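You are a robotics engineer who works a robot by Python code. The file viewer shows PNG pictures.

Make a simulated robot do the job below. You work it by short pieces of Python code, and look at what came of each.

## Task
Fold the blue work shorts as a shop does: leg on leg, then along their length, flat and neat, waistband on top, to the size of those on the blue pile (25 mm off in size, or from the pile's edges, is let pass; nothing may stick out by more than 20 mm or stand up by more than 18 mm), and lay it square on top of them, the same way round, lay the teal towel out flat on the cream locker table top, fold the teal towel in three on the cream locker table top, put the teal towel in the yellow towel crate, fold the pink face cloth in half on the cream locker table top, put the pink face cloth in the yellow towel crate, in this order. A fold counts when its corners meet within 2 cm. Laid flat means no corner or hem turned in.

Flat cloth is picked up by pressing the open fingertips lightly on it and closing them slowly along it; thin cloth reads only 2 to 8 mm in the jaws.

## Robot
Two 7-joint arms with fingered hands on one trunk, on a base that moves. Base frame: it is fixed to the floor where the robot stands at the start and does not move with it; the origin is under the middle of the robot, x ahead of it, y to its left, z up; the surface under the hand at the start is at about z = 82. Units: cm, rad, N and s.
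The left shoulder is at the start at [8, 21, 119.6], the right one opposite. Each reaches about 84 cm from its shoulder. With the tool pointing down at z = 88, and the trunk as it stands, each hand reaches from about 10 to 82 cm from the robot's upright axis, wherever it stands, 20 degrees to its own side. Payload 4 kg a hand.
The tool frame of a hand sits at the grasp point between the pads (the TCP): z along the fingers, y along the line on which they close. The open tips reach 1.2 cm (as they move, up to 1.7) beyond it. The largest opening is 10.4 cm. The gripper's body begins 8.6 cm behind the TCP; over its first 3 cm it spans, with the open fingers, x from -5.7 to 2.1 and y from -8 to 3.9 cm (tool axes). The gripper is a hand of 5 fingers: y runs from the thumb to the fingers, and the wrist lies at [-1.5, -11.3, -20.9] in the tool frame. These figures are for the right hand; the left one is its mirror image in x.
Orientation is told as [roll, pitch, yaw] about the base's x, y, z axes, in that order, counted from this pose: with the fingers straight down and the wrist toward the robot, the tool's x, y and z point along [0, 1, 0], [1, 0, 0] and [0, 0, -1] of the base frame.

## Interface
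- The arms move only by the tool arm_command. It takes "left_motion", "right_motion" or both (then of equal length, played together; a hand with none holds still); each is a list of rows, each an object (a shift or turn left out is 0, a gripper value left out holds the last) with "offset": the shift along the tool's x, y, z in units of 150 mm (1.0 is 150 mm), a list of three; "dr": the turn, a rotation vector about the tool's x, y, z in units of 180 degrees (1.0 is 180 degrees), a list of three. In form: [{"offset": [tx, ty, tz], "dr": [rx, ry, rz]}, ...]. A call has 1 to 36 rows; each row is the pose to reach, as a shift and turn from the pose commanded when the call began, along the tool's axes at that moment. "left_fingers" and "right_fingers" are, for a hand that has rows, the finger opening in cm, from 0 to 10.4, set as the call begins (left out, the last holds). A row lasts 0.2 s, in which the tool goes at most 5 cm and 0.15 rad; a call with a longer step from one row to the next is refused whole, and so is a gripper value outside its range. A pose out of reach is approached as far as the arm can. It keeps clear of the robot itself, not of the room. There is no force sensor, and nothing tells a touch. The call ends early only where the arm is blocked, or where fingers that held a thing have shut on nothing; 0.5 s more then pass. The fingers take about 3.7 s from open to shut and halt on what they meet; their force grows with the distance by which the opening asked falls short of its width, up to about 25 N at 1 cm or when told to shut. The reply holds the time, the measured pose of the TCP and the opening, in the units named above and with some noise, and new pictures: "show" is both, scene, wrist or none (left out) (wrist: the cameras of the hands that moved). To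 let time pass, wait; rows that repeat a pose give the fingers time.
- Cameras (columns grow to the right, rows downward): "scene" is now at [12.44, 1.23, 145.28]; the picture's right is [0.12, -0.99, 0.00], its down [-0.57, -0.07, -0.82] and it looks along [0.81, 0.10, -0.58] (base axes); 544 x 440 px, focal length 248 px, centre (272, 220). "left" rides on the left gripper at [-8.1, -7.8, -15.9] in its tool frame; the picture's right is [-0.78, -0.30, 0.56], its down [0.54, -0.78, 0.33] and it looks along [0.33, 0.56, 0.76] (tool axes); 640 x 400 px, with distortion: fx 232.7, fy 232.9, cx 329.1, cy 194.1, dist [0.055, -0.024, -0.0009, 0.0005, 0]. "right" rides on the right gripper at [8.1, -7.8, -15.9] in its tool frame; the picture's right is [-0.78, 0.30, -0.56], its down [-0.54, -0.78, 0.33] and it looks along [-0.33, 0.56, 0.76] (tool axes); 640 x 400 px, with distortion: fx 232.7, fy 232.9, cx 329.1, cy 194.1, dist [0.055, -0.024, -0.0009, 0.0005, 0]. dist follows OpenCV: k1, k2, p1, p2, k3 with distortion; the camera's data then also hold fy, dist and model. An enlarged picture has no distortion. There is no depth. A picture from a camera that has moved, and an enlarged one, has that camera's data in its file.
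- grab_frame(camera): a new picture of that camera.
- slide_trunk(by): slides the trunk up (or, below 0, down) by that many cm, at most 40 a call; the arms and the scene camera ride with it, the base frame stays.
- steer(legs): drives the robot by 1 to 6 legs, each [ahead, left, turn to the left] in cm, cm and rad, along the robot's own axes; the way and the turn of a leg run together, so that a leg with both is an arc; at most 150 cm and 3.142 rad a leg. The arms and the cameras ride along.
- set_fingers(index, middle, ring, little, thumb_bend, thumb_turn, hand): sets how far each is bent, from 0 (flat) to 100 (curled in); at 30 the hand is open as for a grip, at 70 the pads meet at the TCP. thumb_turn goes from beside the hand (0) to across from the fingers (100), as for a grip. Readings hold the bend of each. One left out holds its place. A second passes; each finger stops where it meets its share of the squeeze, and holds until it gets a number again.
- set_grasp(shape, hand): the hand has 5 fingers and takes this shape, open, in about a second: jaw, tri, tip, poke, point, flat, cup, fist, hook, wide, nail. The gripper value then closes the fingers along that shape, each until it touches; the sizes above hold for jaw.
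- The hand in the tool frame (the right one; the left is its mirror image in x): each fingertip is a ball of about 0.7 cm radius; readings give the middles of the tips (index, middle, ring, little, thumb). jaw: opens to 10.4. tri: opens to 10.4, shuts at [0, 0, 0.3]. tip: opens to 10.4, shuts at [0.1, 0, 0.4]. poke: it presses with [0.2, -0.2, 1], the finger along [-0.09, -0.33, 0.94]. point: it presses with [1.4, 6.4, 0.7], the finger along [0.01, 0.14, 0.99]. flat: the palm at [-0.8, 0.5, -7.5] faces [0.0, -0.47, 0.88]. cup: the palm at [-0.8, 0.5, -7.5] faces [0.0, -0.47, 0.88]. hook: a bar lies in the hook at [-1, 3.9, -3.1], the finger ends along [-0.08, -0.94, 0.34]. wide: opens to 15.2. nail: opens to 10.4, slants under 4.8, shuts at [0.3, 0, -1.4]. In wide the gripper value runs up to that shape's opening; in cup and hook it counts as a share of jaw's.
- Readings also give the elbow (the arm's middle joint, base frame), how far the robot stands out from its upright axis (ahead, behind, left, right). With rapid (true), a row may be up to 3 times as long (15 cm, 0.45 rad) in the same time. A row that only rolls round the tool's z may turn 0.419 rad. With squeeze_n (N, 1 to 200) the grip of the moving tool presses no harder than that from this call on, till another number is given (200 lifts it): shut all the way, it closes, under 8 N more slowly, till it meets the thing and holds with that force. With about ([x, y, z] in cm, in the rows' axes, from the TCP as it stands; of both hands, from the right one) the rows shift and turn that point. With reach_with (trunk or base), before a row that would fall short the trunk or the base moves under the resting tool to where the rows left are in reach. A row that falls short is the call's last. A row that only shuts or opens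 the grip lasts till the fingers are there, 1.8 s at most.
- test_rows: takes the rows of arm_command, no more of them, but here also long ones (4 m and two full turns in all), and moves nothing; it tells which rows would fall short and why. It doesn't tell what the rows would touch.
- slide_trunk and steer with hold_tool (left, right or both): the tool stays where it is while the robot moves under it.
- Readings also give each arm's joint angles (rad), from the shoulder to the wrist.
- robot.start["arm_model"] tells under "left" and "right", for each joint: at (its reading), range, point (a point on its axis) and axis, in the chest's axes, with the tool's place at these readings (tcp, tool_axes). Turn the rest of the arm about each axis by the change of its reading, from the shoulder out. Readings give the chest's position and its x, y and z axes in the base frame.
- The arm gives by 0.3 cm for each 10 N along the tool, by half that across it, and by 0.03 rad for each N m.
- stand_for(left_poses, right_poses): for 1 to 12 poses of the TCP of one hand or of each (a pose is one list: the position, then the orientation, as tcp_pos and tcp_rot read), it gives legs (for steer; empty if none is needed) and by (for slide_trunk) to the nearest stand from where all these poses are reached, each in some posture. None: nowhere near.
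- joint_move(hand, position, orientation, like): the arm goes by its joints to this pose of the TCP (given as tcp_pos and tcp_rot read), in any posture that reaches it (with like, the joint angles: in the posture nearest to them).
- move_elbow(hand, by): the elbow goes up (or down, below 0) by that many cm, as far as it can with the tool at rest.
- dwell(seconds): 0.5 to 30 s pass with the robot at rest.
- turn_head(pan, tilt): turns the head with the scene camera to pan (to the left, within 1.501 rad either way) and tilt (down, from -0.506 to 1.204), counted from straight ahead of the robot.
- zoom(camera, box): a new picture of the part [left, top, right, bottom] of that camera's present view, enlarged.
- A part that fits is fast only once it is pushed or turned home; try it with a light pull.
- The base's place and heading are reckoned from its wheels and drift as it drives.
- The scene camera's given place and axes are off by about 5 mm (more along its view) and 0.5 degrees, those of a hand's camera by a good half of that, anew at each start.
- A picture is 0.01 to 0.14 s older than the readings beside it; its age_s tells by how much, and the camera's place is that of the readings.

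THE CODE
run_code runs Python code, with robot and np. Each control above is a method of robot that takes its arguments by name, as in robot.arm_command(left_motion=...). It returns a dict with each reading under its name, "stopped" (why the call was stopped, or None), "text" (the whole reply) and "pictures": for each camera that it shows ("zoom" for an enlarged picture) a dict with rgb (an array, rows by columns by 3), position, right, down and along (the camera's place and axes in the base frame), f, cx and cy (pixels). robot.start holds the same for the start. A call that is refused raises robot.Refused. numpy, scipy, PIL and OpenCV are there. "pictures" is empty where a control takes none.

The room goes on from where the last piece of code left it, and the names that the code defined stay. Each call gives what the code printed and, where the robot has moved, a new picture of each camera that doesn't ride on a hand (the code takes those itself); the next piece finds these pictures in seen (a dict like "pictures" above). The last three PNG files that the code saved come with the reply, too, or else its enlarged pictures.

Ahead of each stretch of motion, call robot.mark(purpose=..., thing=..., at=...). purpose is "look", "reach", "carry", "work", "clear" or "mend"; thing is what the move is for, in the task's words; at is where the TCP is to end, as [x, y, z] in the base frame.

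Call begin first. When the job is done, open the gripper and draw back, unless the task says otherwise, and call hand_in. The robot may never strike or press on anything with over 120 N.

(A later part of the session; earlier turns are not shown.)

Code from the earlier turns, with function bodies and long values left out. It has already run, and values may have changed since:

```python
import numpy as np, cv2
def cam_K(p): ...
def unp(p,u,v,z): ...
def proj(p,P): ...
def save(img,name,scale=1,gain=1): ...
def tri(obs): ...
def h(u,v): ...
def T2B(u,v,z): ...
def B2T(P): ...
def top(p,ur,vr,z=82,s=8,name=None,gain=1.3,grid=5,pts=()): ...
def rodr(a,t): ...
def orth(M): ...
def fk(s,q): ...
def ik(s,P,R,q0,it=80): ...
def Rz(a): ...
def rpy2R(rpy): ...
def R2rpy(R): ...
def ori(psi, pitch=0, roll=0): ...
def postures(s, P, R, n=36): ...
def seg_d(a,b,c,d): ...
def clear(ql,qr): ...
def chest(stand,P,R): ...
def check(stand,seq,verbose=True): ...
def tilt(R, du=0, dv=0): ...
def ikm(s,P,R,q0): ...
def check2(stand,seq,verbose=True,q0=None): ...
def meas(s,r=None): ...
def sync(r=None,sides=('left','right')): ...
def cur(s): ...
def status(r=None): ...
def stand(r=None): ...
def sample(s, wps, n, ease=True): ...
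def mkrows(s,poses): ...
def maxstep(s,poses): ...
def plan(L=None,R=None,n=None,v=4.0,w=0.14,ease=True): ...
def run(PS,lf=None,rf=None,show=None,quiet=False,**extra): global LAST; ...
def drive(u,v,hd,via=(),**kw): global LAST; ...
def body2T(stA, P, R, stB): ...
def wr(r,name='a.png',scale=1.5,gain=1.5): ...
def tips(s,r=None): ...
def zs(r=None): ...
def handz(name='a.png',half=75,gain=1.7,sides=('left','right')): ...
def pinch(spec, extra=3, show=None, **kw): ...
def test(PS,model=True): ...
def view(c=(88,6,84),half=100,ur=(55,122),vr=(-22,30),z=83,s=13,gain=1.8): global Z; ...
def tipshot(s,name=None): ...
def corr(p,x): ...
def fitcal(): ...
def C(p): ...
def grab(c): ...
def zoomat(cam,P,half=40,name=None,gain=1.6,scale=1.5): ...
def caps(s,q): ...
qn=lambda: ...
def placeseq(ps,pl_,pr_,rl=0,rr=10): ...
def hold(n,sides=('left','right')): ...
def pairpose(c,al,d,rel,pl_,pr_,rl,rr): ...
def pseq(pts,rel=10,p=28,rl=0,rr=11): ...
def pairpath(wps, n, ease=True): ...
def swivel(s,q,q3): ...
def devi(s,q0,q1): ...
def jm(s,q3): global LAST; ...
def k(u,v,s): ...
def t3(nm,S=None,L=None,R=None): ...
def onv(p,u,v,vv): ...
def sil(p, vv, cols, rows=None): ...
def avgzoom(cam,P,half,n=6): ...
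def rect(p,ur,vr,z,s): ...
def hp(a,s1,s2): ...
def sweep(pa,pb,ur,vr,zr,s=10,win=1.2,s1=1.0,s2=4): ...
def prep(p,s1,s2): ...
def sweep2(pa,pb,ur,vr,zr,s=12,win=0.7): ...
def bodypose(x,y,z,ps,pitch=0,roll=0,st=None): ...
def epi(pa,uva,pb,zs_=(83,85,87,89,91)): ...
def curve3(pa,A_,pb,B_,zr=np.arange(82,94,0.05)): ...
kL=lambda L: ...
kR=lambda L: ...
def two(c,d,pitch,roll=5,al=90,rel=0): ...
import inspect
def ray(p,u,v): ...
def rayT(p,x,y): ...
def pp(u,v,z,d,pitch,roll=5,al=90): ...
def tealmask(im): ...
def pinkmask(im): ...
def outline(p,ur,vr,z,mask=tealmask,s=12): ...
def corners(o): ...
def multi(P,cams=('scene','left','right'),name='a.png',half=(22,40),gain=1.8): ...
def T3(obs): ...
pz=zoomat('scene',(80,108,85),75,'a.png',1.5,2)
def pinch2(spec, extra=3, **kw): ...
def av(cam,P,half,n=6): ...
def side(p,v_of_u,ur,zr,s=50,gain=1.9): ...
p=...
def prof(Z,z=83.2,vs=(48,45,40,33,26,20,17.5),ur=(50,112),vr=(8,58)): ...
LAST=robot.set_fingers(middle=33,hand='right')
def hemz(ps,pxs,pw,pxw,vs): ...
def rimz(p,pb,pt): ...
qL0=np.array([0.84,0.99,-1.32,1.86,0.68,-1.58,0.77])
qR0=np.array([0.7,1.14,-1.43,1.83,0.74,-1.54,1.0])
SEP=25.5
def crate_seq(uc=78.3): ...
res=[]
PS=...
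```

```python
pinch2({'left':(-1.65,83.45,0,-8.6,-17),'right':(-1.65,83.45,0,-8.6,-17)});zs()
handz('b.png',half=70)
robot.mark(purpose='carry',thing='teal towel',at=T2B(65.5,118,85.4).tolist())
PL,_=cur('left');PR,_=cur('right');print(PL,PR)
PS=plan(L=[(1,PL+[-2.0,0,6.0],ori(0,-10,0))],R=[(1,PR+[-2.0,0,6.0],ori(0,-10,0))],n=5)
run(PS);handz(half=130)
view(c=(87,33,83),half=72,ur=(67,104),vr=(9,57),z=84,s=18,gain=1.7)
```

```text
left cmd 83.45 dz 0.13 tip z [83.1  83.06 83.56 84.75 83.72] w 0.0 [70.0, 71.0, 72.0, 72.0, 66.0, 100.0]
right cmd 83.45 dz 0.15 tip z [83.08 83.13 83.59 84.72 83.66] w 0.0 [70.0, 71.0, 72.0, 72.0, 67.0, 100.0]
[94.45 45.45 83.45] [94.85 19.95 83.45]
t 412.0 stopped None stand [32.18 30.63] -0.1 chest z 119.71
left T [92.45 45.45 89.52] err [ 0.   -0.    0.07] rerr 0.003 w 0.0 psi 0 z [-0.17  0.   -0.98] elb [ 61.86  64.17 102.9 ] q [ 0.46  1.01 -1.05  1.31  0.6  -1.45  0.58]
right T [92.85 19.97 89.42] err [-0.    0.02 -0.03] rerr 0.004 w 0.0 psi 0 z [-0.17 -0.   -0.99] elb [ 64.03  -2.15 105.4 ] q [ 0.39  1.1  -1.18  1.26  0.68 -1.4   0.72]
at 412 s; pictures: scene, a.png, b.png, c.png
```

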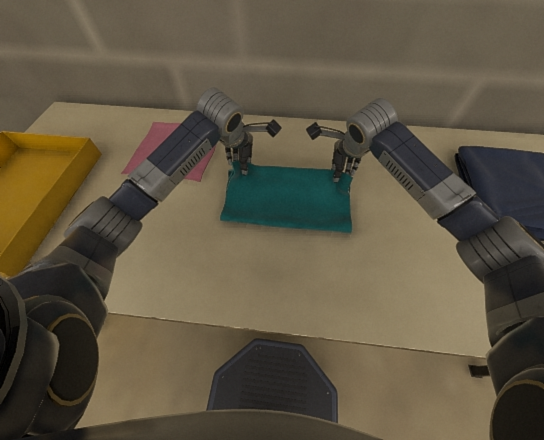

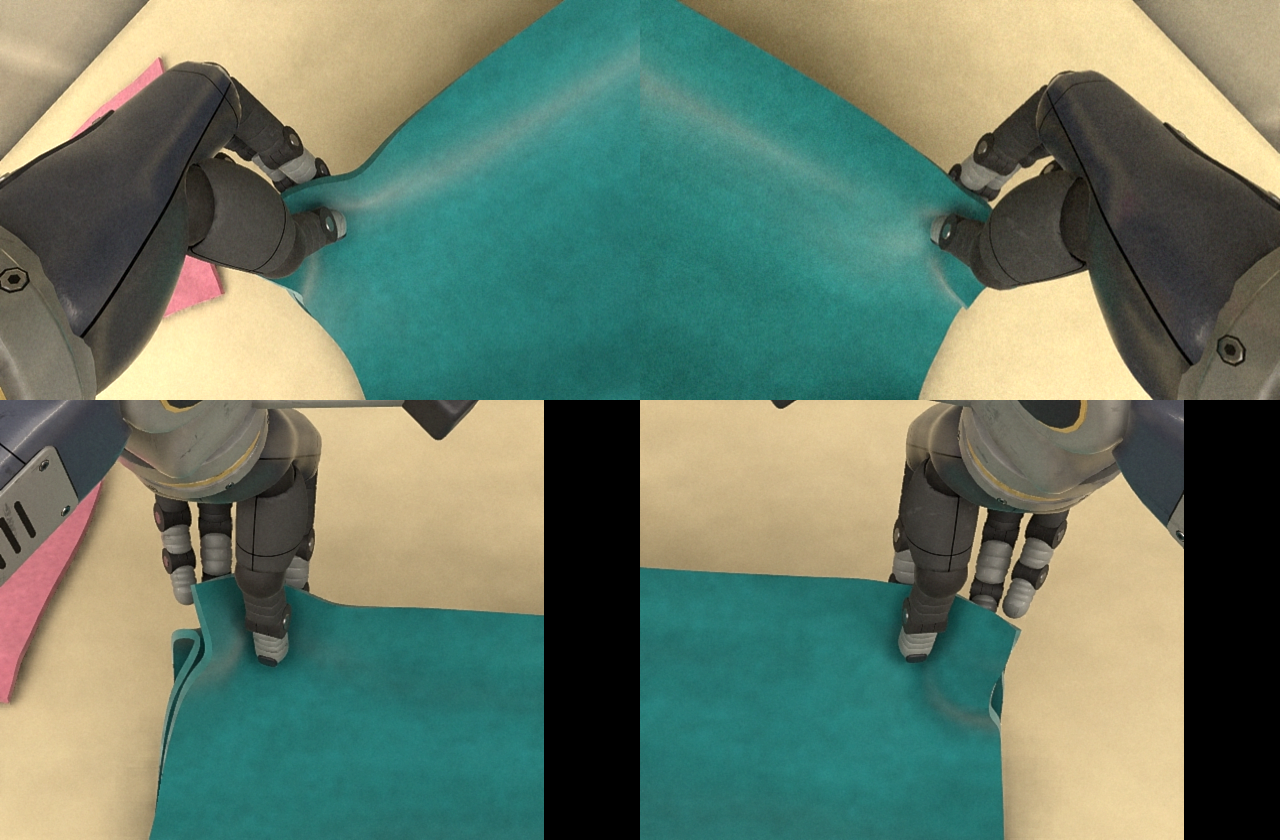

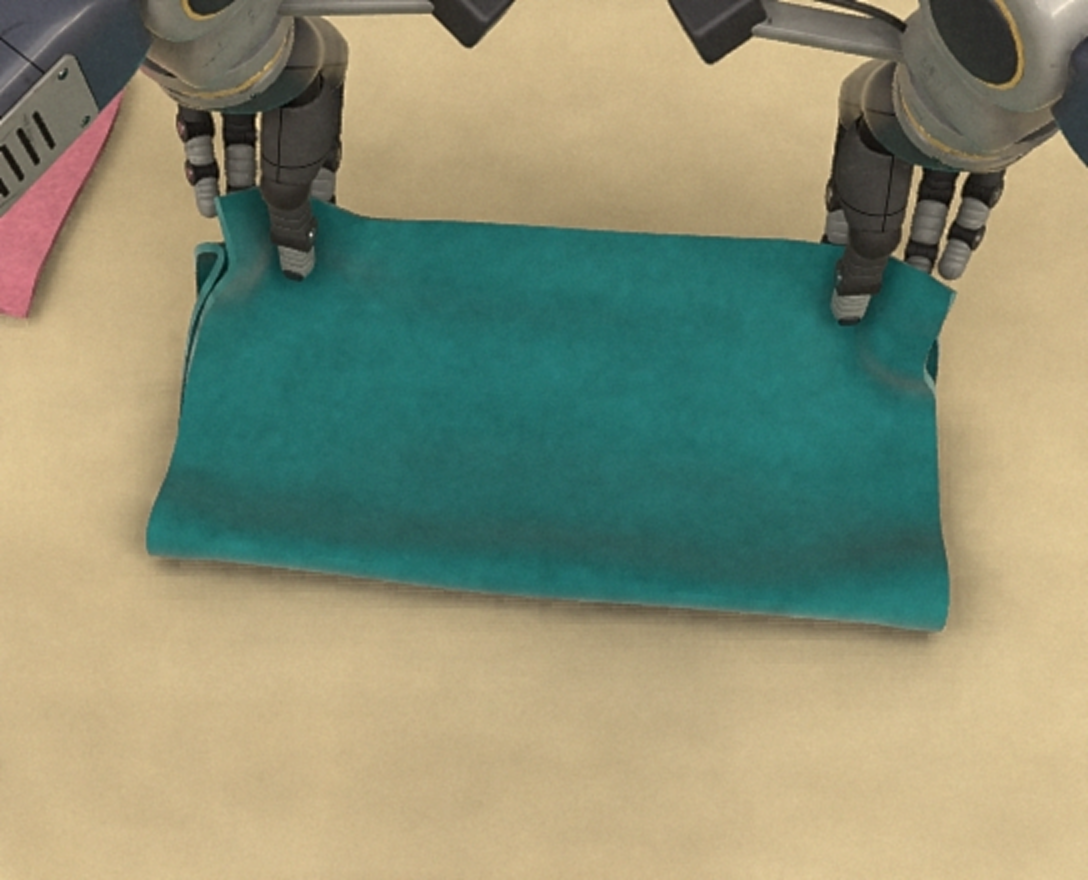

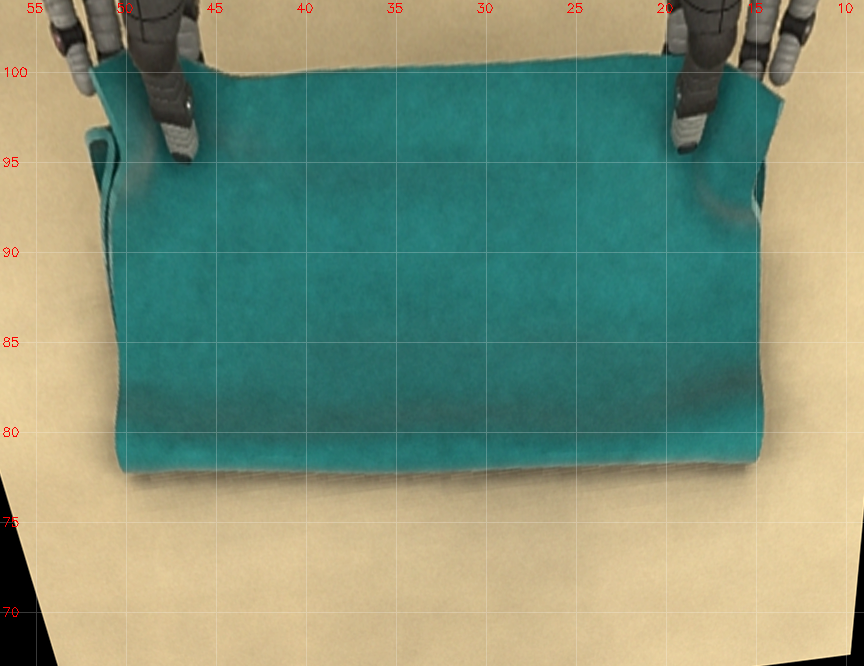

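```python
ST=(36,78,56)
cb=body2T(ST,np.array([78.3,102,111.]),np.eye(3),stand())[0];print(cb)
al=180-ST[2]+stand()[2]
def pq(c,al,pitch,d=SEP): return [c[0],c[1],c[2],al,d,0,pitch,pitch,0,0]
PS=pairpath([(0,[92.65,32.7,89.45,90.9,25.5,-0.9,-10,-10,0,0]),(0.25,pq((86.5,32.7,96.5),90.5,-3)),(0.48,pq((82,31.5,104),92,8)),(0.75,pq((78.5,21,110),108,18)),(1,pq(cb,al,22))],20)
if test(PS):
    o=check2(stand(),[(PS['left'][i],PS['right'][i]) for i in range(3,20,4)],True,qn())
```

```text
[ 75.71   8.94 111.  ]
n [20, 20] [array([4.04, 0.09]), array([3.26, 0.09])] every row is in reach
model err 0.0 0.0 min clr 3.5 at 12
0.0 0.0 clr 3.5 [ 0.53  0.99 -1.05  1.51  0.58 -1.54  0.63] [ 0.46  1.1  -1.18  1.46  0.66 -1.5   0.79] elz 103 106
0.0 0.0 clr 3.5 [ 0.61  1.   -1.04  1.88  0.53 -1.72  0.75] [ 0.56  1.14 -1.16  1.83  0.62 -1.66  0.9 ] elz 103 106
0.0 0.0 clr 3.5 [ 0.43  1.43 -1.23  2.1   0.65 -2.    1.43] [ 0.84  1.17 -1.02  2.07  0.77 -1.57  0.66] elz 115 107
0.0 0.0 clr 3.5 [-0.23  2.11 -1.78  1.77  1.34 -1.98  2.27] [ 1.18  1.1  -0.87  1.91  1.26 -1.33 -0.02] elz 136 105
0.0 0.0 clr 3.5 [-0.67  2.15 -2.1   1.4   1.57 -2.01  2.34] [ 1.25  1.12 -0.81  1.68  1.53 -1.37 -0.4 ] elz 137 105
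at 412 s; pictures: scene
```

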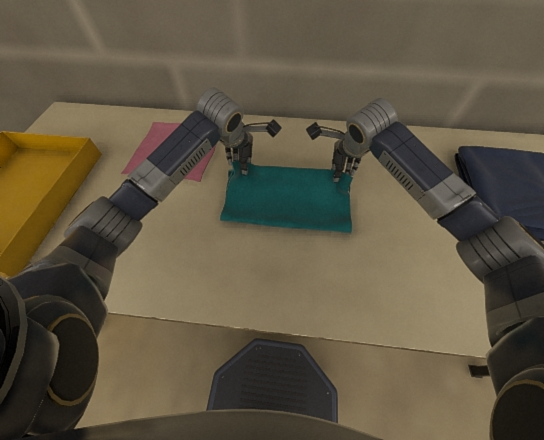

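```python
res=[]
for hd in (50,58,66,74,82):
  for u0 in (38,42,45):
    for v0 in (56,61,66,71,76):
      for zc in (119.7,124):
        st=(u0,v0,hd,zc)
        seq=[two((78.3,v,z),SEP,pt,roll=0,al=180) for v,z,pt in [(102,100,10),(107,97,4),(113,92,-3),(117.5,85.3,-8),(119,85.5,-3),(117,95,5)]]
        c0=Rz(np.radians(hd))@np.array([52,0,0])+[u0,v0,100];pre=[]
        for a in np.linspace(0,1,5)[:-1]:
            pre.append(two(c0*(1-a)+a*np.array([78.3,102,100]),SEP,8,roll=0,al=(90+hd)*(1-a)+180*a))
        ql,qr=qn();worst=0;mc=99;Q=[]
        for (pl,Rl),(pr,Rr) in pre+seq:
            ql,el=ikm('left',*chest(st,pl,Rl),ql);qr,er=ikm('right',*chest(st,pr,Rr),qr)
            worst=max(worst,el,er);mc=min(mc,clear(ql,qr));Q.append(np.r_[ql,qr,fk('left',ql)[2][3][2]+zc,fk('right',qr)[2][3][2]+zc])
            if worst>0.3:break
        Q=np.array(Q)
        if worst<=0.3 and mc>2.5 and Q[:,10].min()>0.45: print(st,'clr',round(mc,1),'Lq2',Q[:,1].max().round(2),'Lq6',Q[:,5].min().round(2),'Lq7',Q[:,6].max().round(2),'Lq4',Q[:,3].max().round(2),'Rq4',Q[:,10].min().round(2),'elbL',Q[:,14].max().round(),'elbR',Q[:,15].min().round())
```

```text
(38, 76, 50, 119.7) clr 3.5 Lq2 1.8 Lq6 -2.0 Lq7 2.54 Lq4 1.99 Rq4 0.76 elbL 127.0 elbR 105.0
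(38, 76, 50, 124) clr 3.5 Lq2 0.84 Lq6 -2.01 Lq7 1.07 Lq4 1.97 Rq4 0.67 elbL 104.0 elbR 107.0
(42, 71, 50, 119.7) clr 3.5 Lq2 1.8 Lq6 -2.01 Lq7 2.53 Lq4 2.01 Rq4 0.63 elbL 127.0 elbR 105.0
(42, 71, 50, 124) clr 3.5 Lq2 1.66 Lq6 -2.01 Lq7 2.57 Lq4 2.0 Rq4 0.52 elbL 127.0 elbR 107.0
(42, 76, 50, 119.7) clr 3.5 Lq2 1.84 Lq6 -2.0 Lq7 2.66 Lq4 2.03 Rq4 0.93 elbL 128.0 elbR 104.0
(42, 76, 50, 124) clr 3.5 Lq2 0.84 Lq6 -2.01 Lq7 1.05 Lq4 2.02 Rq4 0.85 elbL 104.0 elbR 107.0
(45, 71, 50, 119.7) clr 3.5 Lq2 1.83 Lq6 -2.01 Lq7 2.61 Lq4 2.07 Rq4 0.75 elbL 128.0 elbR 105.0
(45, 71, 50, 124) clr 3.5 Lq2 1.69 Lq6 -2.01 Lq7 2.65 Lq4 2.05 Rq4 0.66 elbL 128.0 elbR 107.0
(45, 76, 50, 119.7) clr 3.5 Lq2 1.86 Lq6 -2.0 Lq7 2.75 Lq4 2.09 Rq4 1.03 elbL 129.0 elbR 104.0
(45, 76, 50, 124) clr 3.5 Lq2 0.84 Lq6 -2.01 Lq7 1.04 Lq4 2.07 Rq4 0.96 elbL 104.0 elbR 107.0
(38, 71, 58, 119.7) clr 3.5 Lq2 1.69 Lq6 -2.01 Lq7 2.3 Lq4 1.95 Rq4 0.68 elbL 124.0 elbR 104.0
(38, 71, 58, 124) clr 3.5 Lq2 0.86 Lq6 -2.01 Lq7 1.28 Lq4 1.94 Rq4 0.59 elbL 104.0 elbR 107.0
(38, 76, 58, 119.7) clr 3.5 Lq2 1.75 Lq6 -2.0 Lq7 2.43 Lq4 1.98 Rq4 0.96 elbL 125.0 elbR 104.0
(38, 76, 58, 124) clr 3.5 Lq2 1.61 Lq6 -2.01 Lq7 2.45 Lq4 1.96 Rq4 0.88 elbL 126.0 elbR 107.0
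(42, 66, 58, 119.7) clr 3.5 Lq2 1.67 Lq6 -2.01 Lq7 2.24 Lq4 1.96 Rq4 0.51 elbL 123.0 elbR 105.0
(42, 71, 58, 119.7) clr 3.5 Lq2 1.75 Lq6 -2.01 Lq7 2.41 Lq4 1.99 Rq4 0.86 elbL 125.0 elbR 104.0
(42, 71, 58, 124) clr 3.5 Lq2 0.84 Lq6 -2.01 Lq7 1.25 Lq4 1.97 Rq4 0.77 elbL 104.0 elbR 107.0
(42, 76, 58, 119.7) clr 3.5 Lq2 1.8 Lq6 -2.0 Lq7 2.54 Lq4 2.01 Rq4 1.11 elbL 127.0 elbR 103.0
(42, 76, 58, 124) clr 3.5 Lq2 0.84 Lq6 -2.01 Lq7 1.05 Lq4 2.0 Rq4 1.03 elbL 104.0 elbR 106.0
(45, 66, 58, 119.7) clr 3.5 Lq2 1.7 Lq6 -2.01 Lq7 2.31 Lq4 1.99 Rq4 0.65 elbL 124.0 elbR 105.0
(45, 66, 58, 124) clr 3.5 Lq2 0.84 Lq6 -2.01 Lq7 1.19 Lq4 1.97 Rq4 0.55 elbL 104.0 elbR 107.0
(45, 71, 58, 119.7) clr 3.5 Lq2 1.78 Lq6 -2.01 Lq7 2.48 Lq4 2.02 Rq4 0.96 elbL 126.0 elbR 104.0
(45, 71, 58, 124) clr 3.5 Lq2 0.84 Lq6 -2.01 Lq7 1.24 Lq4 2.01 Rq4 0.88 elbL 104.0 elbR 107.0
(45, 76, 58, 119.7) clr 3.5 Lq2 1.83 Lq6 -2.0 Lq7 2.63 Lq4 2.05 Rq4 1.2 elbL 128.0 elbR 103.0
(45, 76, 58, 124) clr 3.5 Lq2 0.84 Lq6 -2.01 Lq7 1.04 Lq4 2.04 Rq4 1.13 elbL 104.0 elbR 106.0
(38, 66, 66, 119.7) clr 3.5 Lq2 1.51 Lq6 -2.01 Lq7 1.98 Lq4 1.93 Rq4 0.57 elbL 118.0 elbR 104.0
(38, 66, 66, 124) clr 3.5 Lq2 1.33 Lq6 -2.01 Lq7 1.94 Lq4 1.91 Rq4 0.46 elbL 117.0 elbR 107.0
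(38, 71, 66, 119.7) clr 3.5 Lq2 1.62 Lq6 -2.01 Lq7 2.16 Lq4 1.95 Rq4 0.88 elbL 121.0 elbR 104.0
(38, 71, 66, 124) clr 3.5 Lq2 1.5 Lq6 -2.01 Lq7 2.18 Lq4 1.93 Rq4 0.8 elbL 122.0 elbR 106.0
(38, 76, 66, 119.7) clr 3.3 Lq2 1.69 Lq6 -2.01 Lq7 2.3 Lq4 1.97 Rq4 1.11 elbL 124.0 elbR 103.0
(38, 76, 66, 124) clr 3.5 Lq2 1.54 Lq6 -2.01 Lq7 2.32 Lq4 1.96 Rq4 1.04 elbL 124.0 elbR 106.0
(42, 66, 66, 119.7) clr 3.5 Lq2 1.59 Lq6 -2.0 Lq7 2.1 Lq4 1.94 Rq4 0.76 elbL 120.0 elbR 104.0
(42, 66, 66, 124) clr 3.5 Lq2 1.41 Lq6 -2.01 Lq7 2.07 Lq4 1.93 Rq4 0.67 elbL 119.0 elbR 107.0
(42, 71, 66, 119.7) clr 3.5 Lq2 1.68 Lq6 -2.01 Lq7 2.28 Lq4 1.98 Rq4 1.03 elbL 123.0 elbR 103.0
(42, 71, 66, 124) clr 3.5 Lq2 0.85 Lq6 -2.01 Lq7 1.26 Lq4 1.96 Rq4 0.96 elbL 104.0 elbR 106.0
(42, 76, 66, 119.7) clr 2.8 Lq2 1.75 Lq6 -2.0 Lq7 2.42 Lq4 2.01 Rq4 1.25 elbL 125.0 elbR 102.0
(42, 76, 66, 124) clr 3.5 Lq2 1.6 Lq6 -2.01 Lq7 2.45 Lq4 1.99 Rq4 1.18 elbL 126.0 elbR 106.0
(45, 61, 66, 119.7) clr 3.5 Lq2 1.48 Lq6 -2.01 Lq7 1.93 Lq4 1.93 Rq4 0.51 elbL 117.0 elbR 105.0
(45, 66, 66, 119.7) clr 3.5 Lq2 1.63 Lq6 -2.01 Lq7 2.17 Lq4 1.97 Rq4 0.87 elbL 122.0 elbR 104.0
(45, 66, 66, 124) clr 3.5 Lq2 1.45 Lq6 -2.01 Lq7 2.15 Lq4 1.95 Rq4 0.79 elbL 121.0 elbR 107.0
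(45, 71, 66, 119.7) clr 3.5 Lq2 1.72 Lq6 -2.01 Lq7 2.36 Lq4 2.0 Rq4 1.13 elbL 125.0 elbR 103.0
(45, 71, 66, 124) clr 3.5 Lq2 0.84 Lq6 -2.01 Lq7 1.24 Lq4 1.98 Rq4 1.06 elbL 104.0 elbR 106.0
(45, 76, 66, 119.7) clr 3.3 Lq2 1.78 Lq6 -2.0 Lq7 2.51 Lq4 2.03 Rq4 1.34 elbL 127.0 elbR 102.0
(45, 76, 66, 124) clr 3.5 Lq2 1.64 Lq6 -2.01 Lq7 2.54 Lq4 2.01 Rq4 1.27 elbL 127.0 elbR 106.0
(38, 66, 74, 119.7) clr 3.5 Lq2 1.42 Lq6 -2.01 Lq7 1.82 Lq4 1.93 Rq4 0.78 elbL 115.0 elbR 103.0
(38, 66, 74, 124) clr 3.5 Lq2 1.12 Lq6 -2.01 Lq7 1.61 Lq4 1.91 Rq4 0.69 elbL 110.0 elbR 106.0
(38, 71, 74, 119.7) clr 3.5 Lq2 1.53 Lq6 -2.01 Lq7 2.01 Lq4 1.94 Rq4 1.03 elbL 118.0 elbR 103.0
(38, 71, 74, 124) clr 3.5 Lq2 1.41 Lq6 -2.01 Lq7 2.03 Lq4 1.93 Rq4 0.96 elbL 119.0 elbR 106.0
(42, 61, 74, 119.7) clr 3.5 Lq2 1.27 Lq6 -2.01 Lq7 1.63 Lq4 1.93 Rq4 0.63 elbL 110.0 elbR 104.0
(42, 61, 74, 124) clr 3.5 Lq2 1.09 Lq6 -1.97 Lq7 1.49 Lq4 1.91 Rq4 0.53 elbL 109.0 elbR 107.0
(42, 66, 74, 119.7) clr 3.5 Lq2 1.48 Lq6 -2.01 Lq7 1.94 Lq4 1.94 Rq4 0.94 elbL 117.0 elbR 103.0
(42, 66, 74, 124) clr 3.5 Lq2 1.28 Lq6 -2.01 Lq7 1.88 Lq4 1.92 Rq4 0.86 elbL 115.0 elbR 106.0
(42, 71, 74, 119.7) clr 3.5 Lq2 1.6 Lq6 -2.01 Lq7 2.14 Lq4 1.97 Rq4 1.17 elbL 121.0 elbR 102.0
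(42, 71, 74, 124) clr 3.5 Lq2 1.48 Lq6 -2.01 Lq7 2.16 Lq4 1.96 Rq4 1.1 elbL 122.0 elbR 106.0
(45, 61, 74, 119.7) clr 3.5 Lq2 1.35 Lq6 -2.01 Lq7 1.73 Lq4 1.93 Rq4 0.75 elbL 113.0 elbR 104.0
(45, 61, 74, 124) clr 3.5 Lq2 1.08 Lq6 -2.01 Lq7 1.53 Lq4 1.91 Rq4 0.66 elbL 109.0 elbR 107.0
(45, 66, 74, 119.7) clr 3.5 Lq2 1.54 Lq6 -2.0 Lq7 2.02 Lq4 1.96 Rq4 1.04 elbL 119.0 elbR 103.0
(45, 66, 74, 124) clr 3.5 Lq2 1.35 Lq6 -2.01 Lq7 1.98 Lq4 1.94 Rq4 0.96 elbL 117.0 elbR 106.0
(45, 71, 74, 119.7) clr 3.5 Lq2 1.65 Lq6 -2.01 Lq7 2.22 Lq4 1.99 Rq4 1.26 elbL 122.0 elbR 101.0
(45, 71, 74, 124) clr 3.5 Lq2 1.52 Lq6 -2.01 Lq7 2.24 Lq4 1.98 Rq4 1.19 elbL 123.0 elbR 106.0
(38, 66, 82, 119.7) clr 3.5 Lq2 1.29 Lq6 -2.01 Lq7 1.59 Lq4 1.93 Rq4 0.93 elbL 111.0 elbR 103.0
(38, 66, 82, 124) clr 3.5 Lq2 1.18 Lq6 -1.94 Lq7 1.56 Lq4 1.91 Rq4 0.85 elbL 112.0 elbR 106.0
(38, 71, 82, 124) clr 3.2 Lq2 1.28 Lq6 -2.01 Lq7 1.83 Lq4 1.93 Rq4 1.07 elbL 115.0 elbR 103.0
(42, 61, 82, 119.7) clr 3.5 Lq2 1.25 Lq6 -1.95 Lq7 1.46 Lq4 1.93 Rq4 0.82 elbL 109.0 elbR 103.0
(42, 61, 82, 124) clr 3.5 Lq2 1.18 Lq6 -1.89 Lq7 1.48 Lq4 1.91 Rq4 0.73 elbL 112.0 elbR 106.0
(42, 66, 82, 119.7) clr 3.5 Lq2 1.39 Lq6 -2.01 Lq7 1.77 Lq4 1.94 Rq4 1.08 elbL 114.0 elbR 102.0
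(42, 66, 82, 124) clr 3.5 Lq2 1.1 Lq6 -2.0 Lq7 1.54 Lq4 1.92 Rq4 1.0 elbL 110.0 elbR 106.0
(42, 71, 82, 124) clr 2.7 Lq2 1.39 Lq6 -2.01 Lq7 2.0 Lq4 1.96 Rq4 1.21 elbL 119.0 elbR 100.0
(45, 56, 82, 119.7) clr 3.5 Lq2 1.28 Lq6 -1.87 Lq7 1.38 Lq4 1.93 Rq4 0.6 elbL 110.0 elbR 104.0
(45, 56, 82, 124) clr 3.5 Lq2 1.27 Lq6 -1.81 Lq7 1.39 Lq4 1.91 Rq4 0.49 elbL 114.0 elbR 106.0
(45, 61, 82, 119.7) clr 3.5 Lq2 1.2 Lq6 -2.0 Lq7 1.45 Lq4 1.93 Rq4 0.92 elbL 108.0 elbR 103.0
(45, 61, 82, 124) clr 3.5 Lq2 1.11 Lq6 -1.93 Lq7 1.46 Lq4 1.91 Rq4 0.85 elbL 110.0 elbR 106.0
(45, 66, 82, 119.7) clr 3.5 Lq2 1.44 Lq6 -2.01 Lq7 1.86 Lq4 1.95 Rq4 1.17 elbL 116.0 elbR 102.0
(45, 66, 82, 124) clr 3.5 Lq2 1.19 Lq6 -2.01 Lq7 1.73 Lq4 1.94 Rq4 1.1 elbL 113.0 elbR 105.0
(45, 71, 82, 124) clr 3.1 Lq2 1.44 Lq6 -2.01 Lq7 2.09 Lq4 1.98 Rq4 1.3 elbL 120.0 elbR 99.0
at 412 s; pictures: none, as the robot has not moved
```

```python
for st in [(36,68,78,129),(37,67,80,129),(38,67,80,129),(38,68,76,129),(36,69,80,129),(38,66,82,129)]:
    u0,v0,hd,zc=st
    seq=[two((78.3,v,z),SEP,pt,roll=0,al=180) for v,z,pt in [(102,108.5,22),(102,104,16),(102,100,10),(107,97,4),(113,92,-3),(117.5,85.3,-8),(119,85.5,-3),(117,95,5)]]
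    c0=Rz(np.radians(hd))@np.array([52,0,0])+[u0,v0,108.5];pre=[]
    for a in np.linspace(0,1,7)[:-1]:
        pre.append(two(c0*(1-a)+a*np.array([78.3,102,108.5]),SEP,10+12*a,roll=0,al=(90+hd)*(1-a)+180*a))
    ql,qr=qn();worst=0;mc=99;Q=[]
    for (pl,Rl),(pr,Rr) in pre+seq:
        ql,el=ikm('left',*chest(st,pl,Rl),ql);qr,er=ikm('right',*chest(st,pr,Rr),qr)
        worst=max(worst,el,er);mc=min(mc,clear(ql,qr));Q.append(np.r_[ql,qr,fk('left',ql)[2][3][2]+zc,fk('right',qr)[2][3][2]+zc])
    Q=np.array(Q)
    print(st,'err',round(worst,1),'clr',round(mc,1),'Lq2',Q[:,1].max().round(2),'Lq6',Q[:,5].min().round(2),'Lq7',Q[:,6].max().round(2),'Lq4',Q[:,3].min().round(2),'Rq4',Q[:,10].min().round(2),'elbL',Q[:,14].max().round(),'elbR',Q[:,15].min().round())
print(Q.round(2))
```

```text
(36, 68, 78, 129) err 0.0 clr 3.5 Lq2 1.11 Lq6 -2.01 Lq7 1.47 Lq4 0.2 Rq4 0.65 elbL 114.0 elbR 111.0
(37, 67, 80, 129) err 0.0 clr 3.5 Lq2 1.15 Lq6 -2.01 Lq7 1.48 Lq4 0.11 Rq4 0.69 elbL 115.0 elbR 111.0
(38, 67, 80, 129) err 0.0 clr 3.5 Lq2 1.08 Lq6 -2.01 Lq7 1.43 Lq4 0.27 Rq4 0.74 elbL 113.0 elbR 110.0
(38, 68, 76, 129) err 0.0 clr 3.5 Lq2 0.97 Lq6 -2.01 Lq7 1.36 Lq4 0.5 Rq4 0.71 elbL 112.0 elbR 111.0
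(36, 69, 80, 129) err 0.0 clr 3.1 Lq2 1.13 Lq6 -2.01 Lq7 1.46 Lq4 0.16 Rq4 0.75 elbL 115.0 elbR 110.0
(38, 66, 82, 129) err 0.2 clr 3.5 Lq2 1.19 Lq6 -2.01 Lq7 1.54 Lq4 0.03 Rq4 0.72 elbL 117.0 elbR 110.0
[[  0.63   0.91  -1.14   1.95   0.35  -1.61   0.79   0.68   1.04  -1.26   1.95   0.44  -1.56   0.92 110.13 113.37]
 [  0.44   0.92  -1.19   1.97   0.22  -1.72   0.98   0.95   0.98  -1.29   2.06   0.49  -1.45   0.77 110.38 111.92]
 [  0.22   0.95  -1.21   1.93   0.11  -1.83   1.15   1.23   0.94  -1.32   2.11   0.6   -1.32   0.56 111.03 110.82]
 [ -0.02   0.98  -1.22   1.84   0.04  -1.93   1.28   1.48   0.92  -1.33   2.1    0.77  -1.18   0.32 111.95 110.36]
 [ -0.26   1.03  -1.21   1.69  -0.01  -1.99   1.4    1.69   0.93  -1.32   2.03   1.    -1.07   0.05 113.08 110.6 ]
 [ -0.52   1.03  -1.1    1.49  -0.13  -2.01   1.42   1.82   0.95  -1.3    1.91   1.25  -1.02  -0.24 112.77 111.19]
 [ -0.74   1.09  -1.05   1.24  -0.16  -1.99   1.5    1.87   0.96  -1.22   1.75   1.47  -1.04  -0.53 114.42 111.22]
 [ -0.73   1.03  -1.01   1.2   -0.12  -1.91   1.53   1.84   0.95  -1.3    1.7    1.39  -1.04  -0.52 112.64 111.03]
 [ -0.72   0.97  -0.98   1.16  -0.06  -1.83   1.54   1.8    0.95  -1.36   1.64   1.31  -1.04  -0.5  111.31 111.1 ]
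 [ -0.65   0.98  -0.92   1.02   0.02  -1.66   1.46   1.56   1.    -1.37   1.47   1.23  -1.01  -0.38 111.45 112.5 ]
 [ -0.64   1.03  -0.85   0.71   0.13  -1.39   1.34   1.25   1.05  -1.36   1.14   1.2   -0.96  -0.35 112.63 113.64]
 [ -0.8    1.19  -0.77   0.03   0.26  -0.97   1.2    0.94   1.05  -1.32   0.72   1.27  -0.87  -0.47 116.64 113.63]
 [ -0.8    1.18  -0.82   0.03   0.2   -0.94   1.27   0.95   1.02  -1.29   0.72   1.3   -0.8   -0.52 116.43 112.95]
 [ -0.61   1.09  -0.93   0.69   0.08  -1.36   1.37   1.2    1.06  -1.3    1.12   1.25  -0.87  -0.38 114.04 113.81]]
at 412 s; pictures: none, as the robot has not moved
```

```python
import inspect
status(); print(stand())
```

```text
t 412.0 stopped None stand [32.18 30.63] -0.1 chest z 119.71
left T [92.45 45.45 89.52] err [ 0.   -0.    0.07] rerr 0.003 w 0.0 psi 0 z [-0.17  0.   -0.98] elb [ 61.86  64.17 102.9 ] q [ 0.46  1.01 -1.05  1.31  0.6  -1.45  0.58]
right T [92.85 19.97 89.42] err [-0.    0.02 -0.03] rerr 0.004 w 0.0 psi 0 z [-0.17 -0.   -0.99] elb [ 64.03  -2.15 105.4 ] q [ 0.39  1.1  -1.18  1.26  0.68 -1.4   0.72]
(np.float64(32.179856658946775), np.float64(30.629536813501428), np.float64(-0.052452372987236116), 119.71)
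at 412 s; pictures: none, as the robot has not moved
```

```python
p=grab('scene');save(p['rgb'],'a.png',2,1.5)
top(p,(50,132),(0,135),z=84,s=7,name='c.png',gain=1.6)
```

```text
at 412 s; pictures: a.png, c.png
```

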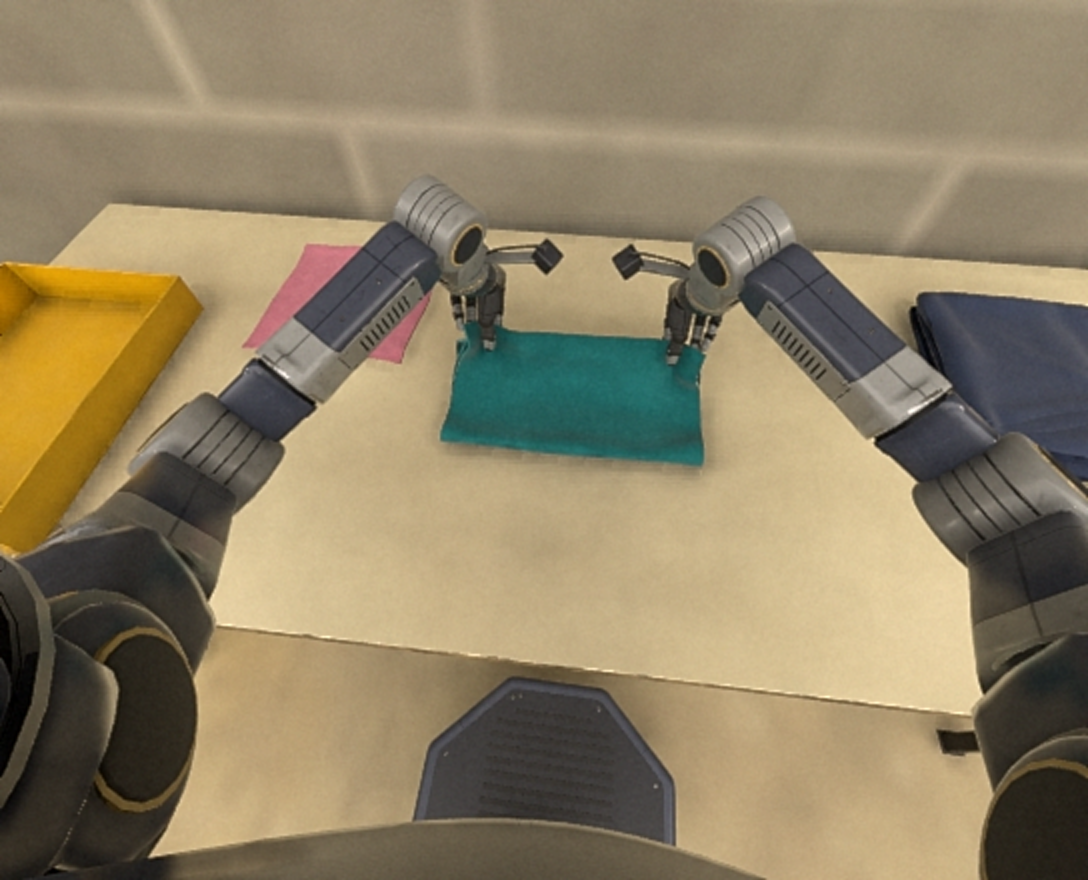

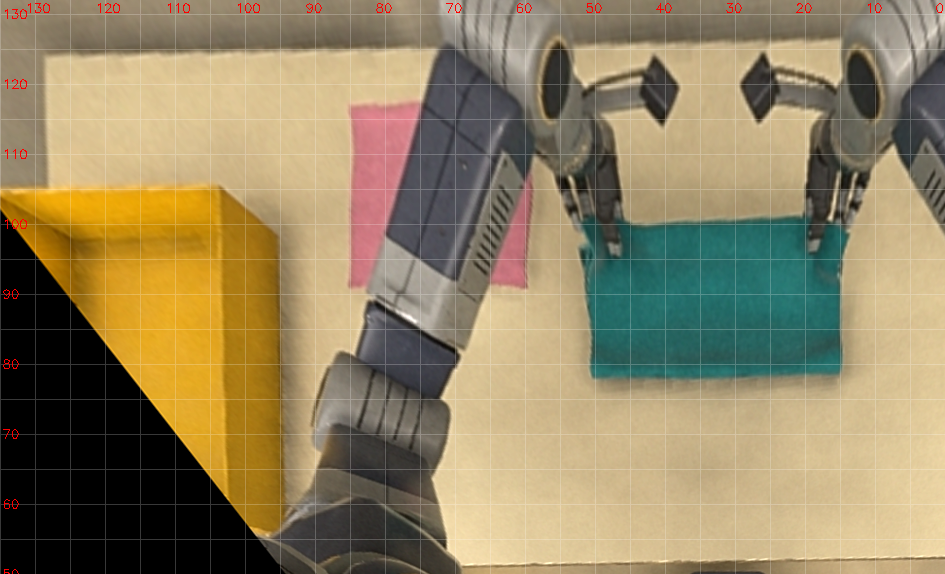

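```python
ST=(38,68,76,129)
S0=stand()
(pl,Rl),(pr,Rr)=two((78.3,102,101.5),SEP,22,0,180)
PL,RL=body2T(ST,pl,Rl,S0);PR,RR=body2T(ST,pr,Rr,S0)
cE=(PL+PR)/2;alE=np.degrees(np.arctan2(*(PL-PR)[[1,0]]));print(cE,alE)
c0=(cur('left')[0]+cur('right')[0])/2
w0=[*c0,90.9,SEP,-0.9,-10,-10,0,0]
PS=pairpath([(0,w0),(0.25,pq((87,32.7,96.3),90.5,0)),(0.45,pq((82,31,101),91,10)),(0.75,pq((77,13,102),98,18)),(1,pq(cE,alE,22))],22)
test(PS)
seq=list(zip(PS['left'],PS['right']))[::3]+[(PS['left'][-1],PS['right'][-1])]
check2(stand(),seq,True,qn())
print(LAST['text'][:1500])
```

```text
[ 74.89  -0.29 101.5 ] 103.94754762701277
n [22, 22] [array([4.66, 0.06]), array([4.43, 0.06])] every row is in reach
model err 0.0 0.0 min clr 3.5 at 9
0.0 0.0 clr 3.5 [ 0.46  1.01 -1.04  1.31  0.6  -1.44  0.57] [ 0.38  1.11 -1.17  1.25  0.68 -1.4   0.72] elz 103 106
0.0 0.0 clr 3.5 [ 0.52  0.99 -1.05  1.49  0.57 -1.51  0.63] [ 0.45  1.1  -1.19  1.44  0.64 -1.46  0.78] elz 103 105
0.0 0.0 clr 3.5 [ 0.61  0.96 -1.07  1.74  0.51 -1.59  0.7 ] [ 0.53  1.09 -1.2   1.7   0.58 -1.55  0.87] elz 102 105
0.0 0.0 clr 3.5 [ 0.64  0.94 -1.11  2.03  0.39 -1.71  0.82] [ 0.67  1.08 -1.23  2.01  0.49 -1.63  0.94] elz 101 105
0.0 0.0 clr 3.5 [ 0.27  0.98 -1.21  2.07  0.14 -1.95  1.16] [ 1.14  0.97 -1.26  2.19  0.61 -1.42  0.63] elz 103 102
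0.0 0.0 clr 3.5 [-0.58  0.72 -0.61  1.8  -0.59 -2.01  0.92] [ 1.58  0.95 -1.24  2.08  1.02 -1.15  0.1 ] elz 96 102
0.0 0.0 clr 3.5 [-0.86  0.8  -0.49  1.53 -0.73 -2.    1.05] [ 1.71  0.98 -1.2   1.9   1.32 -1.08 -0.27] elz 98 102
0.0 0.0 clr 3.5 [-0.96  0.89 -0.48  1.33 -0.73 -1.99  1.16] [ 1.73  0.99 -1.16  1.77  1.46 -1.09 -0.47] elz 99 103
0.0 0.0 clr 3.5 [-0.96  0.89 -0.48  1.33 -0.73 -1.99  1.16] [ 1.73  0.99 -1.16  1.77  1.46 -1.09 -0.47] elz 99 103
time: 412.0
left_tcp_pos: [102.34, 11.8, 89.52]
left_tcp_rot: [0.003, 0.174, -0.34]
left_grip_width: 0.0
left_shape: jaw
left_bend: [70.0, 70.0, 72.0, 72.0, 67.0, 100.0]
left_fingertips: [[-0.67, 0.26, 0.42], [0.95, 0.53, 0.31], [2.79, -0.04, 0.03], [4.34, 0.06, -1.26], [-0.11, -1.35, 0.27]]
left_joint angles: [0.457, 1.009, -1.047, 1.312, 0.6, -1.452, 0.578]
left_elbow: [79.8, 39.7, 102.9]
right_tcp_pos: [94.17, -12.33, 89.42]
right_tcp_rot: [0.0, 0.171, -0.342]
right_grip_width: 0.0
right_shape: jaw
right_bend: [69.0, 71.0, 72.0, 72.0, 67.0, 100.0]
right_fingertips: [[0.76, 0.28, 0.38], [-0.7, 0.15, 0.44], [-2.84, 0.01, 0.0], [-4.18, 0.1, -1.22], [0.08, -1.35, 0.21]]
right_joint angles: [0.391, 1.1, -1.178, 1.265, 0.681, -1.4, 0.721]
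right_elbow: [59.6, -23.5, 105.4]
left joints allow a turn about the tool's z of: [1.745, -1.745]
right joints allow a turn about the tool's z of: [1.571, -1.571]
trunk travel left (down, up): [-57.3, 26.7]
robot x, y, heading: [40.59, 18.06, -0.343]
stands out: [66.0, 27.0, 41.0, 40.0]
chest position: [41.11, 17.85, 119.71]
chest axes: [[0.9422, -0.3352, -0.0033], [0.3352, 0.9422, -0.0001], [0.0032, -0.001, 1.0]]
head pan, tilt: [0.119, 1.0]
at 412 s; pictures: scene
```

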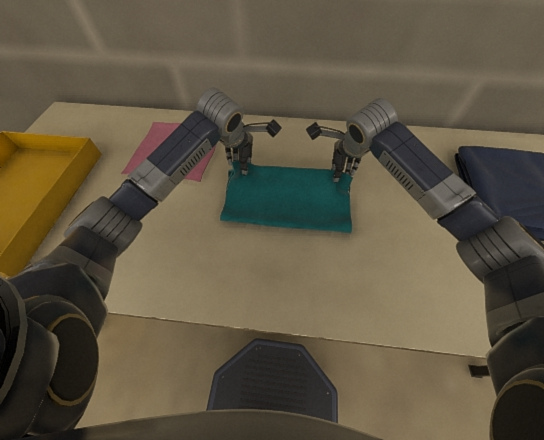

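```python
robot.mark(purpose='carry',thing='teal towel',at=T2B(83,32.5,108.5).tolist())
PS=pairpath([(0,w0),(0.55,pq((87.5,32.7,95.8),90.7,0)),(1,pq((83,32.5,99),90.5,10))],7)
print(maxstep('left',PS['left']))
run(PS)
r=robot.slide_trunk(by=9.3);LAST=r;sync();status()
p=grab('scene');save(p['rgb'],'a.png',2,1.5)
ims=[zoomat(s,(82,32,100),150)['rgb'] for s in('left','right')]
save(np.hstack([cv2.resize(i,(640,400)) for i in ims]),'b.png',1.3,1.6)
```

```text
(np.float64(2.6379171905129537), 0.0676188944123879)
t 414.0 stopped None stand [32.18 30.63] -0.1 chest z 119.78
left T [82.92 45.21 99.02] err [ 0.03 -0.03  0.02] rerr 0.005 w 0.0 psi 0 z [ 0.17 -0.   -0.99] elb [56.   67.81 99.9 ] q [ 0.72  0.87 -1.16  2.04  0.36 -1.63  0.77]
right T [83.1  19.75 98.94] err [-0.01 -0.   -0.06] rerr 0.003 w 0.0 psi 1 z [ 0.18  0.   -0.98] elb [ 59.48  -7.27 103.9 ] q [ 0.65  1.03 -1.29  2.    0.41 -1.61  0.98]
t 415.8 stopped None stand [32.18 30.63] -0.1 chest z 129.03
left T [ 82.94  45.21 108.31] err [0. 0. 0.] rerr 0.0 w 0.0 psi 0 z [ 0.17 -0.   -0.99] elb [ 56.15  67.97 109.4 ] q [ 0.72  0.88 -1.16  2.04  0.36 -1.63  0.77]
right T [ 83.14  19.75 108.26] err [0. 0. 0.] rerr 0.0 w 0.0 psi 1 z [ 0.18  0.   -0.98] elb [ 59.61  -7.33 113.4 ] q [ 0.65  1.04 -1.29  2.    0.41 -1.61  0.99]
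at 417 s; pictures: scene, a.png, b.png
```

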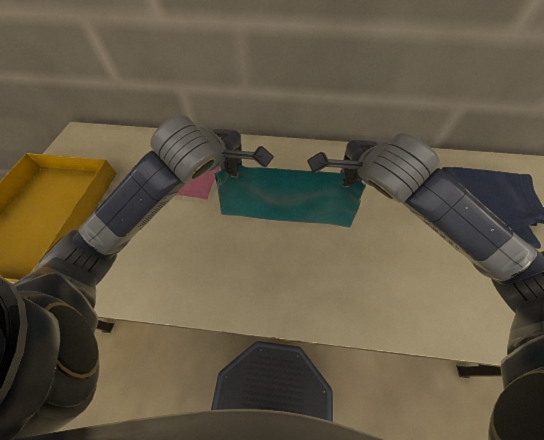

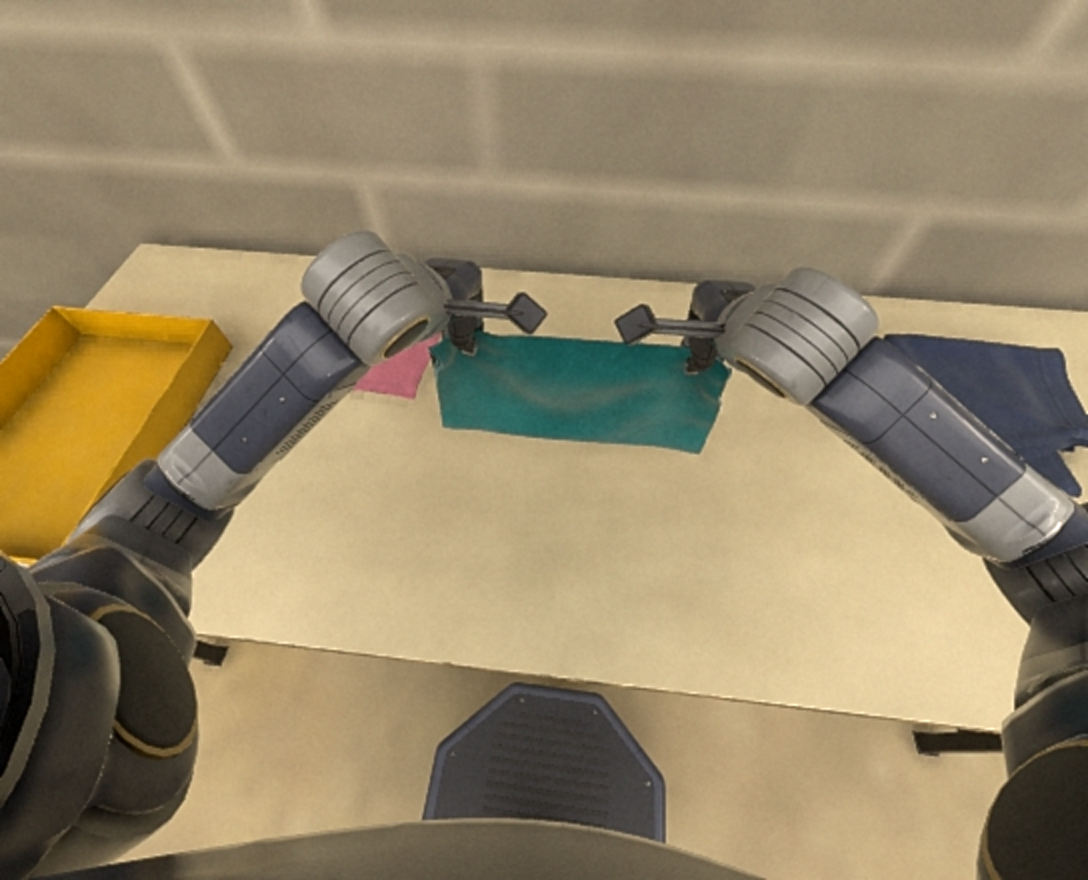

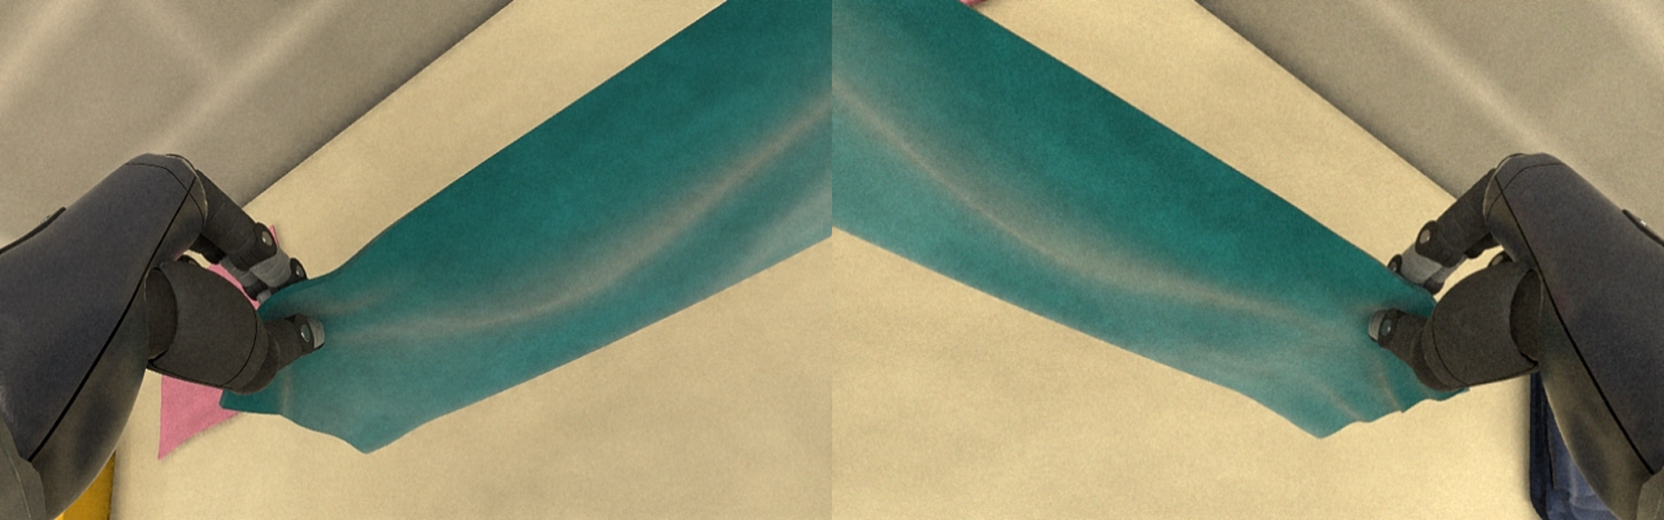

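```python
robot.mark(purpose='carry',thing='teal towel',at=T2B(78.3,100,109.5).tolist())
S0=stand()
(pl,Rl),(pr,Rr)=two((78.3,101,109.5),SEP,20,0,180)
PL,RL=body2T(ST,pl,Rl,S0);PR,RR=body2T(ST,pr,Rr,S0)
cE=(PL+PR)/2;alE=np.degrees(np.arctan2(*(PL-PR)[[1,0]]));print(cE,alE)
c0=(cur('left')[0]+cur('right')[0])/2
PS=pairpath([(0,pq(c0,90.5,10)),(0.5,pq((79.5,16,109.2),97,15)),(1,pq(cE,alE,20))],12)
print(maxstep('left',PS['left']),maxstep('right',PS['right']))
run(PS)
if not LAST['stopped']:
    drive(38,68,76)
    r=robot.turn_head(pan=-0.45,tilt=0.95);LAST=r
p=grab('scene');save(p['rgb'],'a.png',2,1.5)
top(p,(45,125),(75,135),z=89,s=11,name='c.png',gain=1.6)
```

```text
[ 73.92  -0.53 109.5 ] 103.94754762701277
(np.float64(4.036118798103975), 0.03328014771703578) (np.float64(3.7647788173690477), 0.03328014771703578)
t 420.8 stopped None stand [32.18 30.63] -0.1 chest z 129.06
left T [ 70.96  11.81 109.44] err [ 0.11 -0.04 -0.06] rerr 0.003 w 0.0 psi 14 z [ 0.33  0.08 -0.94] elb [ 66.13  36.07 128.7 ] q [-0.61  1.55 -1.68  1.35  0.73 -2.01  2.05]
right T [ 76.91 -12.86 109.46] err [-0.08  0.05 -0.04] rerr 0.005 w 0.0 psi 14 z [ 0.33  0.09 -0.94] elb [ 34.8  -12.77 109.7 ] q [ 1.74  0.9  -1.09  1.79  1.4  -1.2  -0.5 ]
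legs [[29.72 27.88  1.33]]
t 425.0 stopped None stand [38.46 67.86] 73.5 chest z 129.06
left T [ 67.18  99.9  109.45] err [0. 0. 0.] rerr 0.0 w 0.0 psi 88 z [ 0.02  0.34 -0.94] elb [ 42.55 101.98 128.7 ] q [-0.61  1.55 -1.68  1.35  0.73 -2.01  2.05]
right T [ 92.58  98.73 109.5 ] err [0. 0. 0.] rerr 0.0 w 0.0 psi 88 z [ 0.01  0.34 -0.94] elb [ 80.7   58.35 109.7 ] q [ 1.74  0.9  -1.09  1.79  1.4  -1.2  -0.5 ]
at 427 s; pictures: scene, a.png, c.png
```

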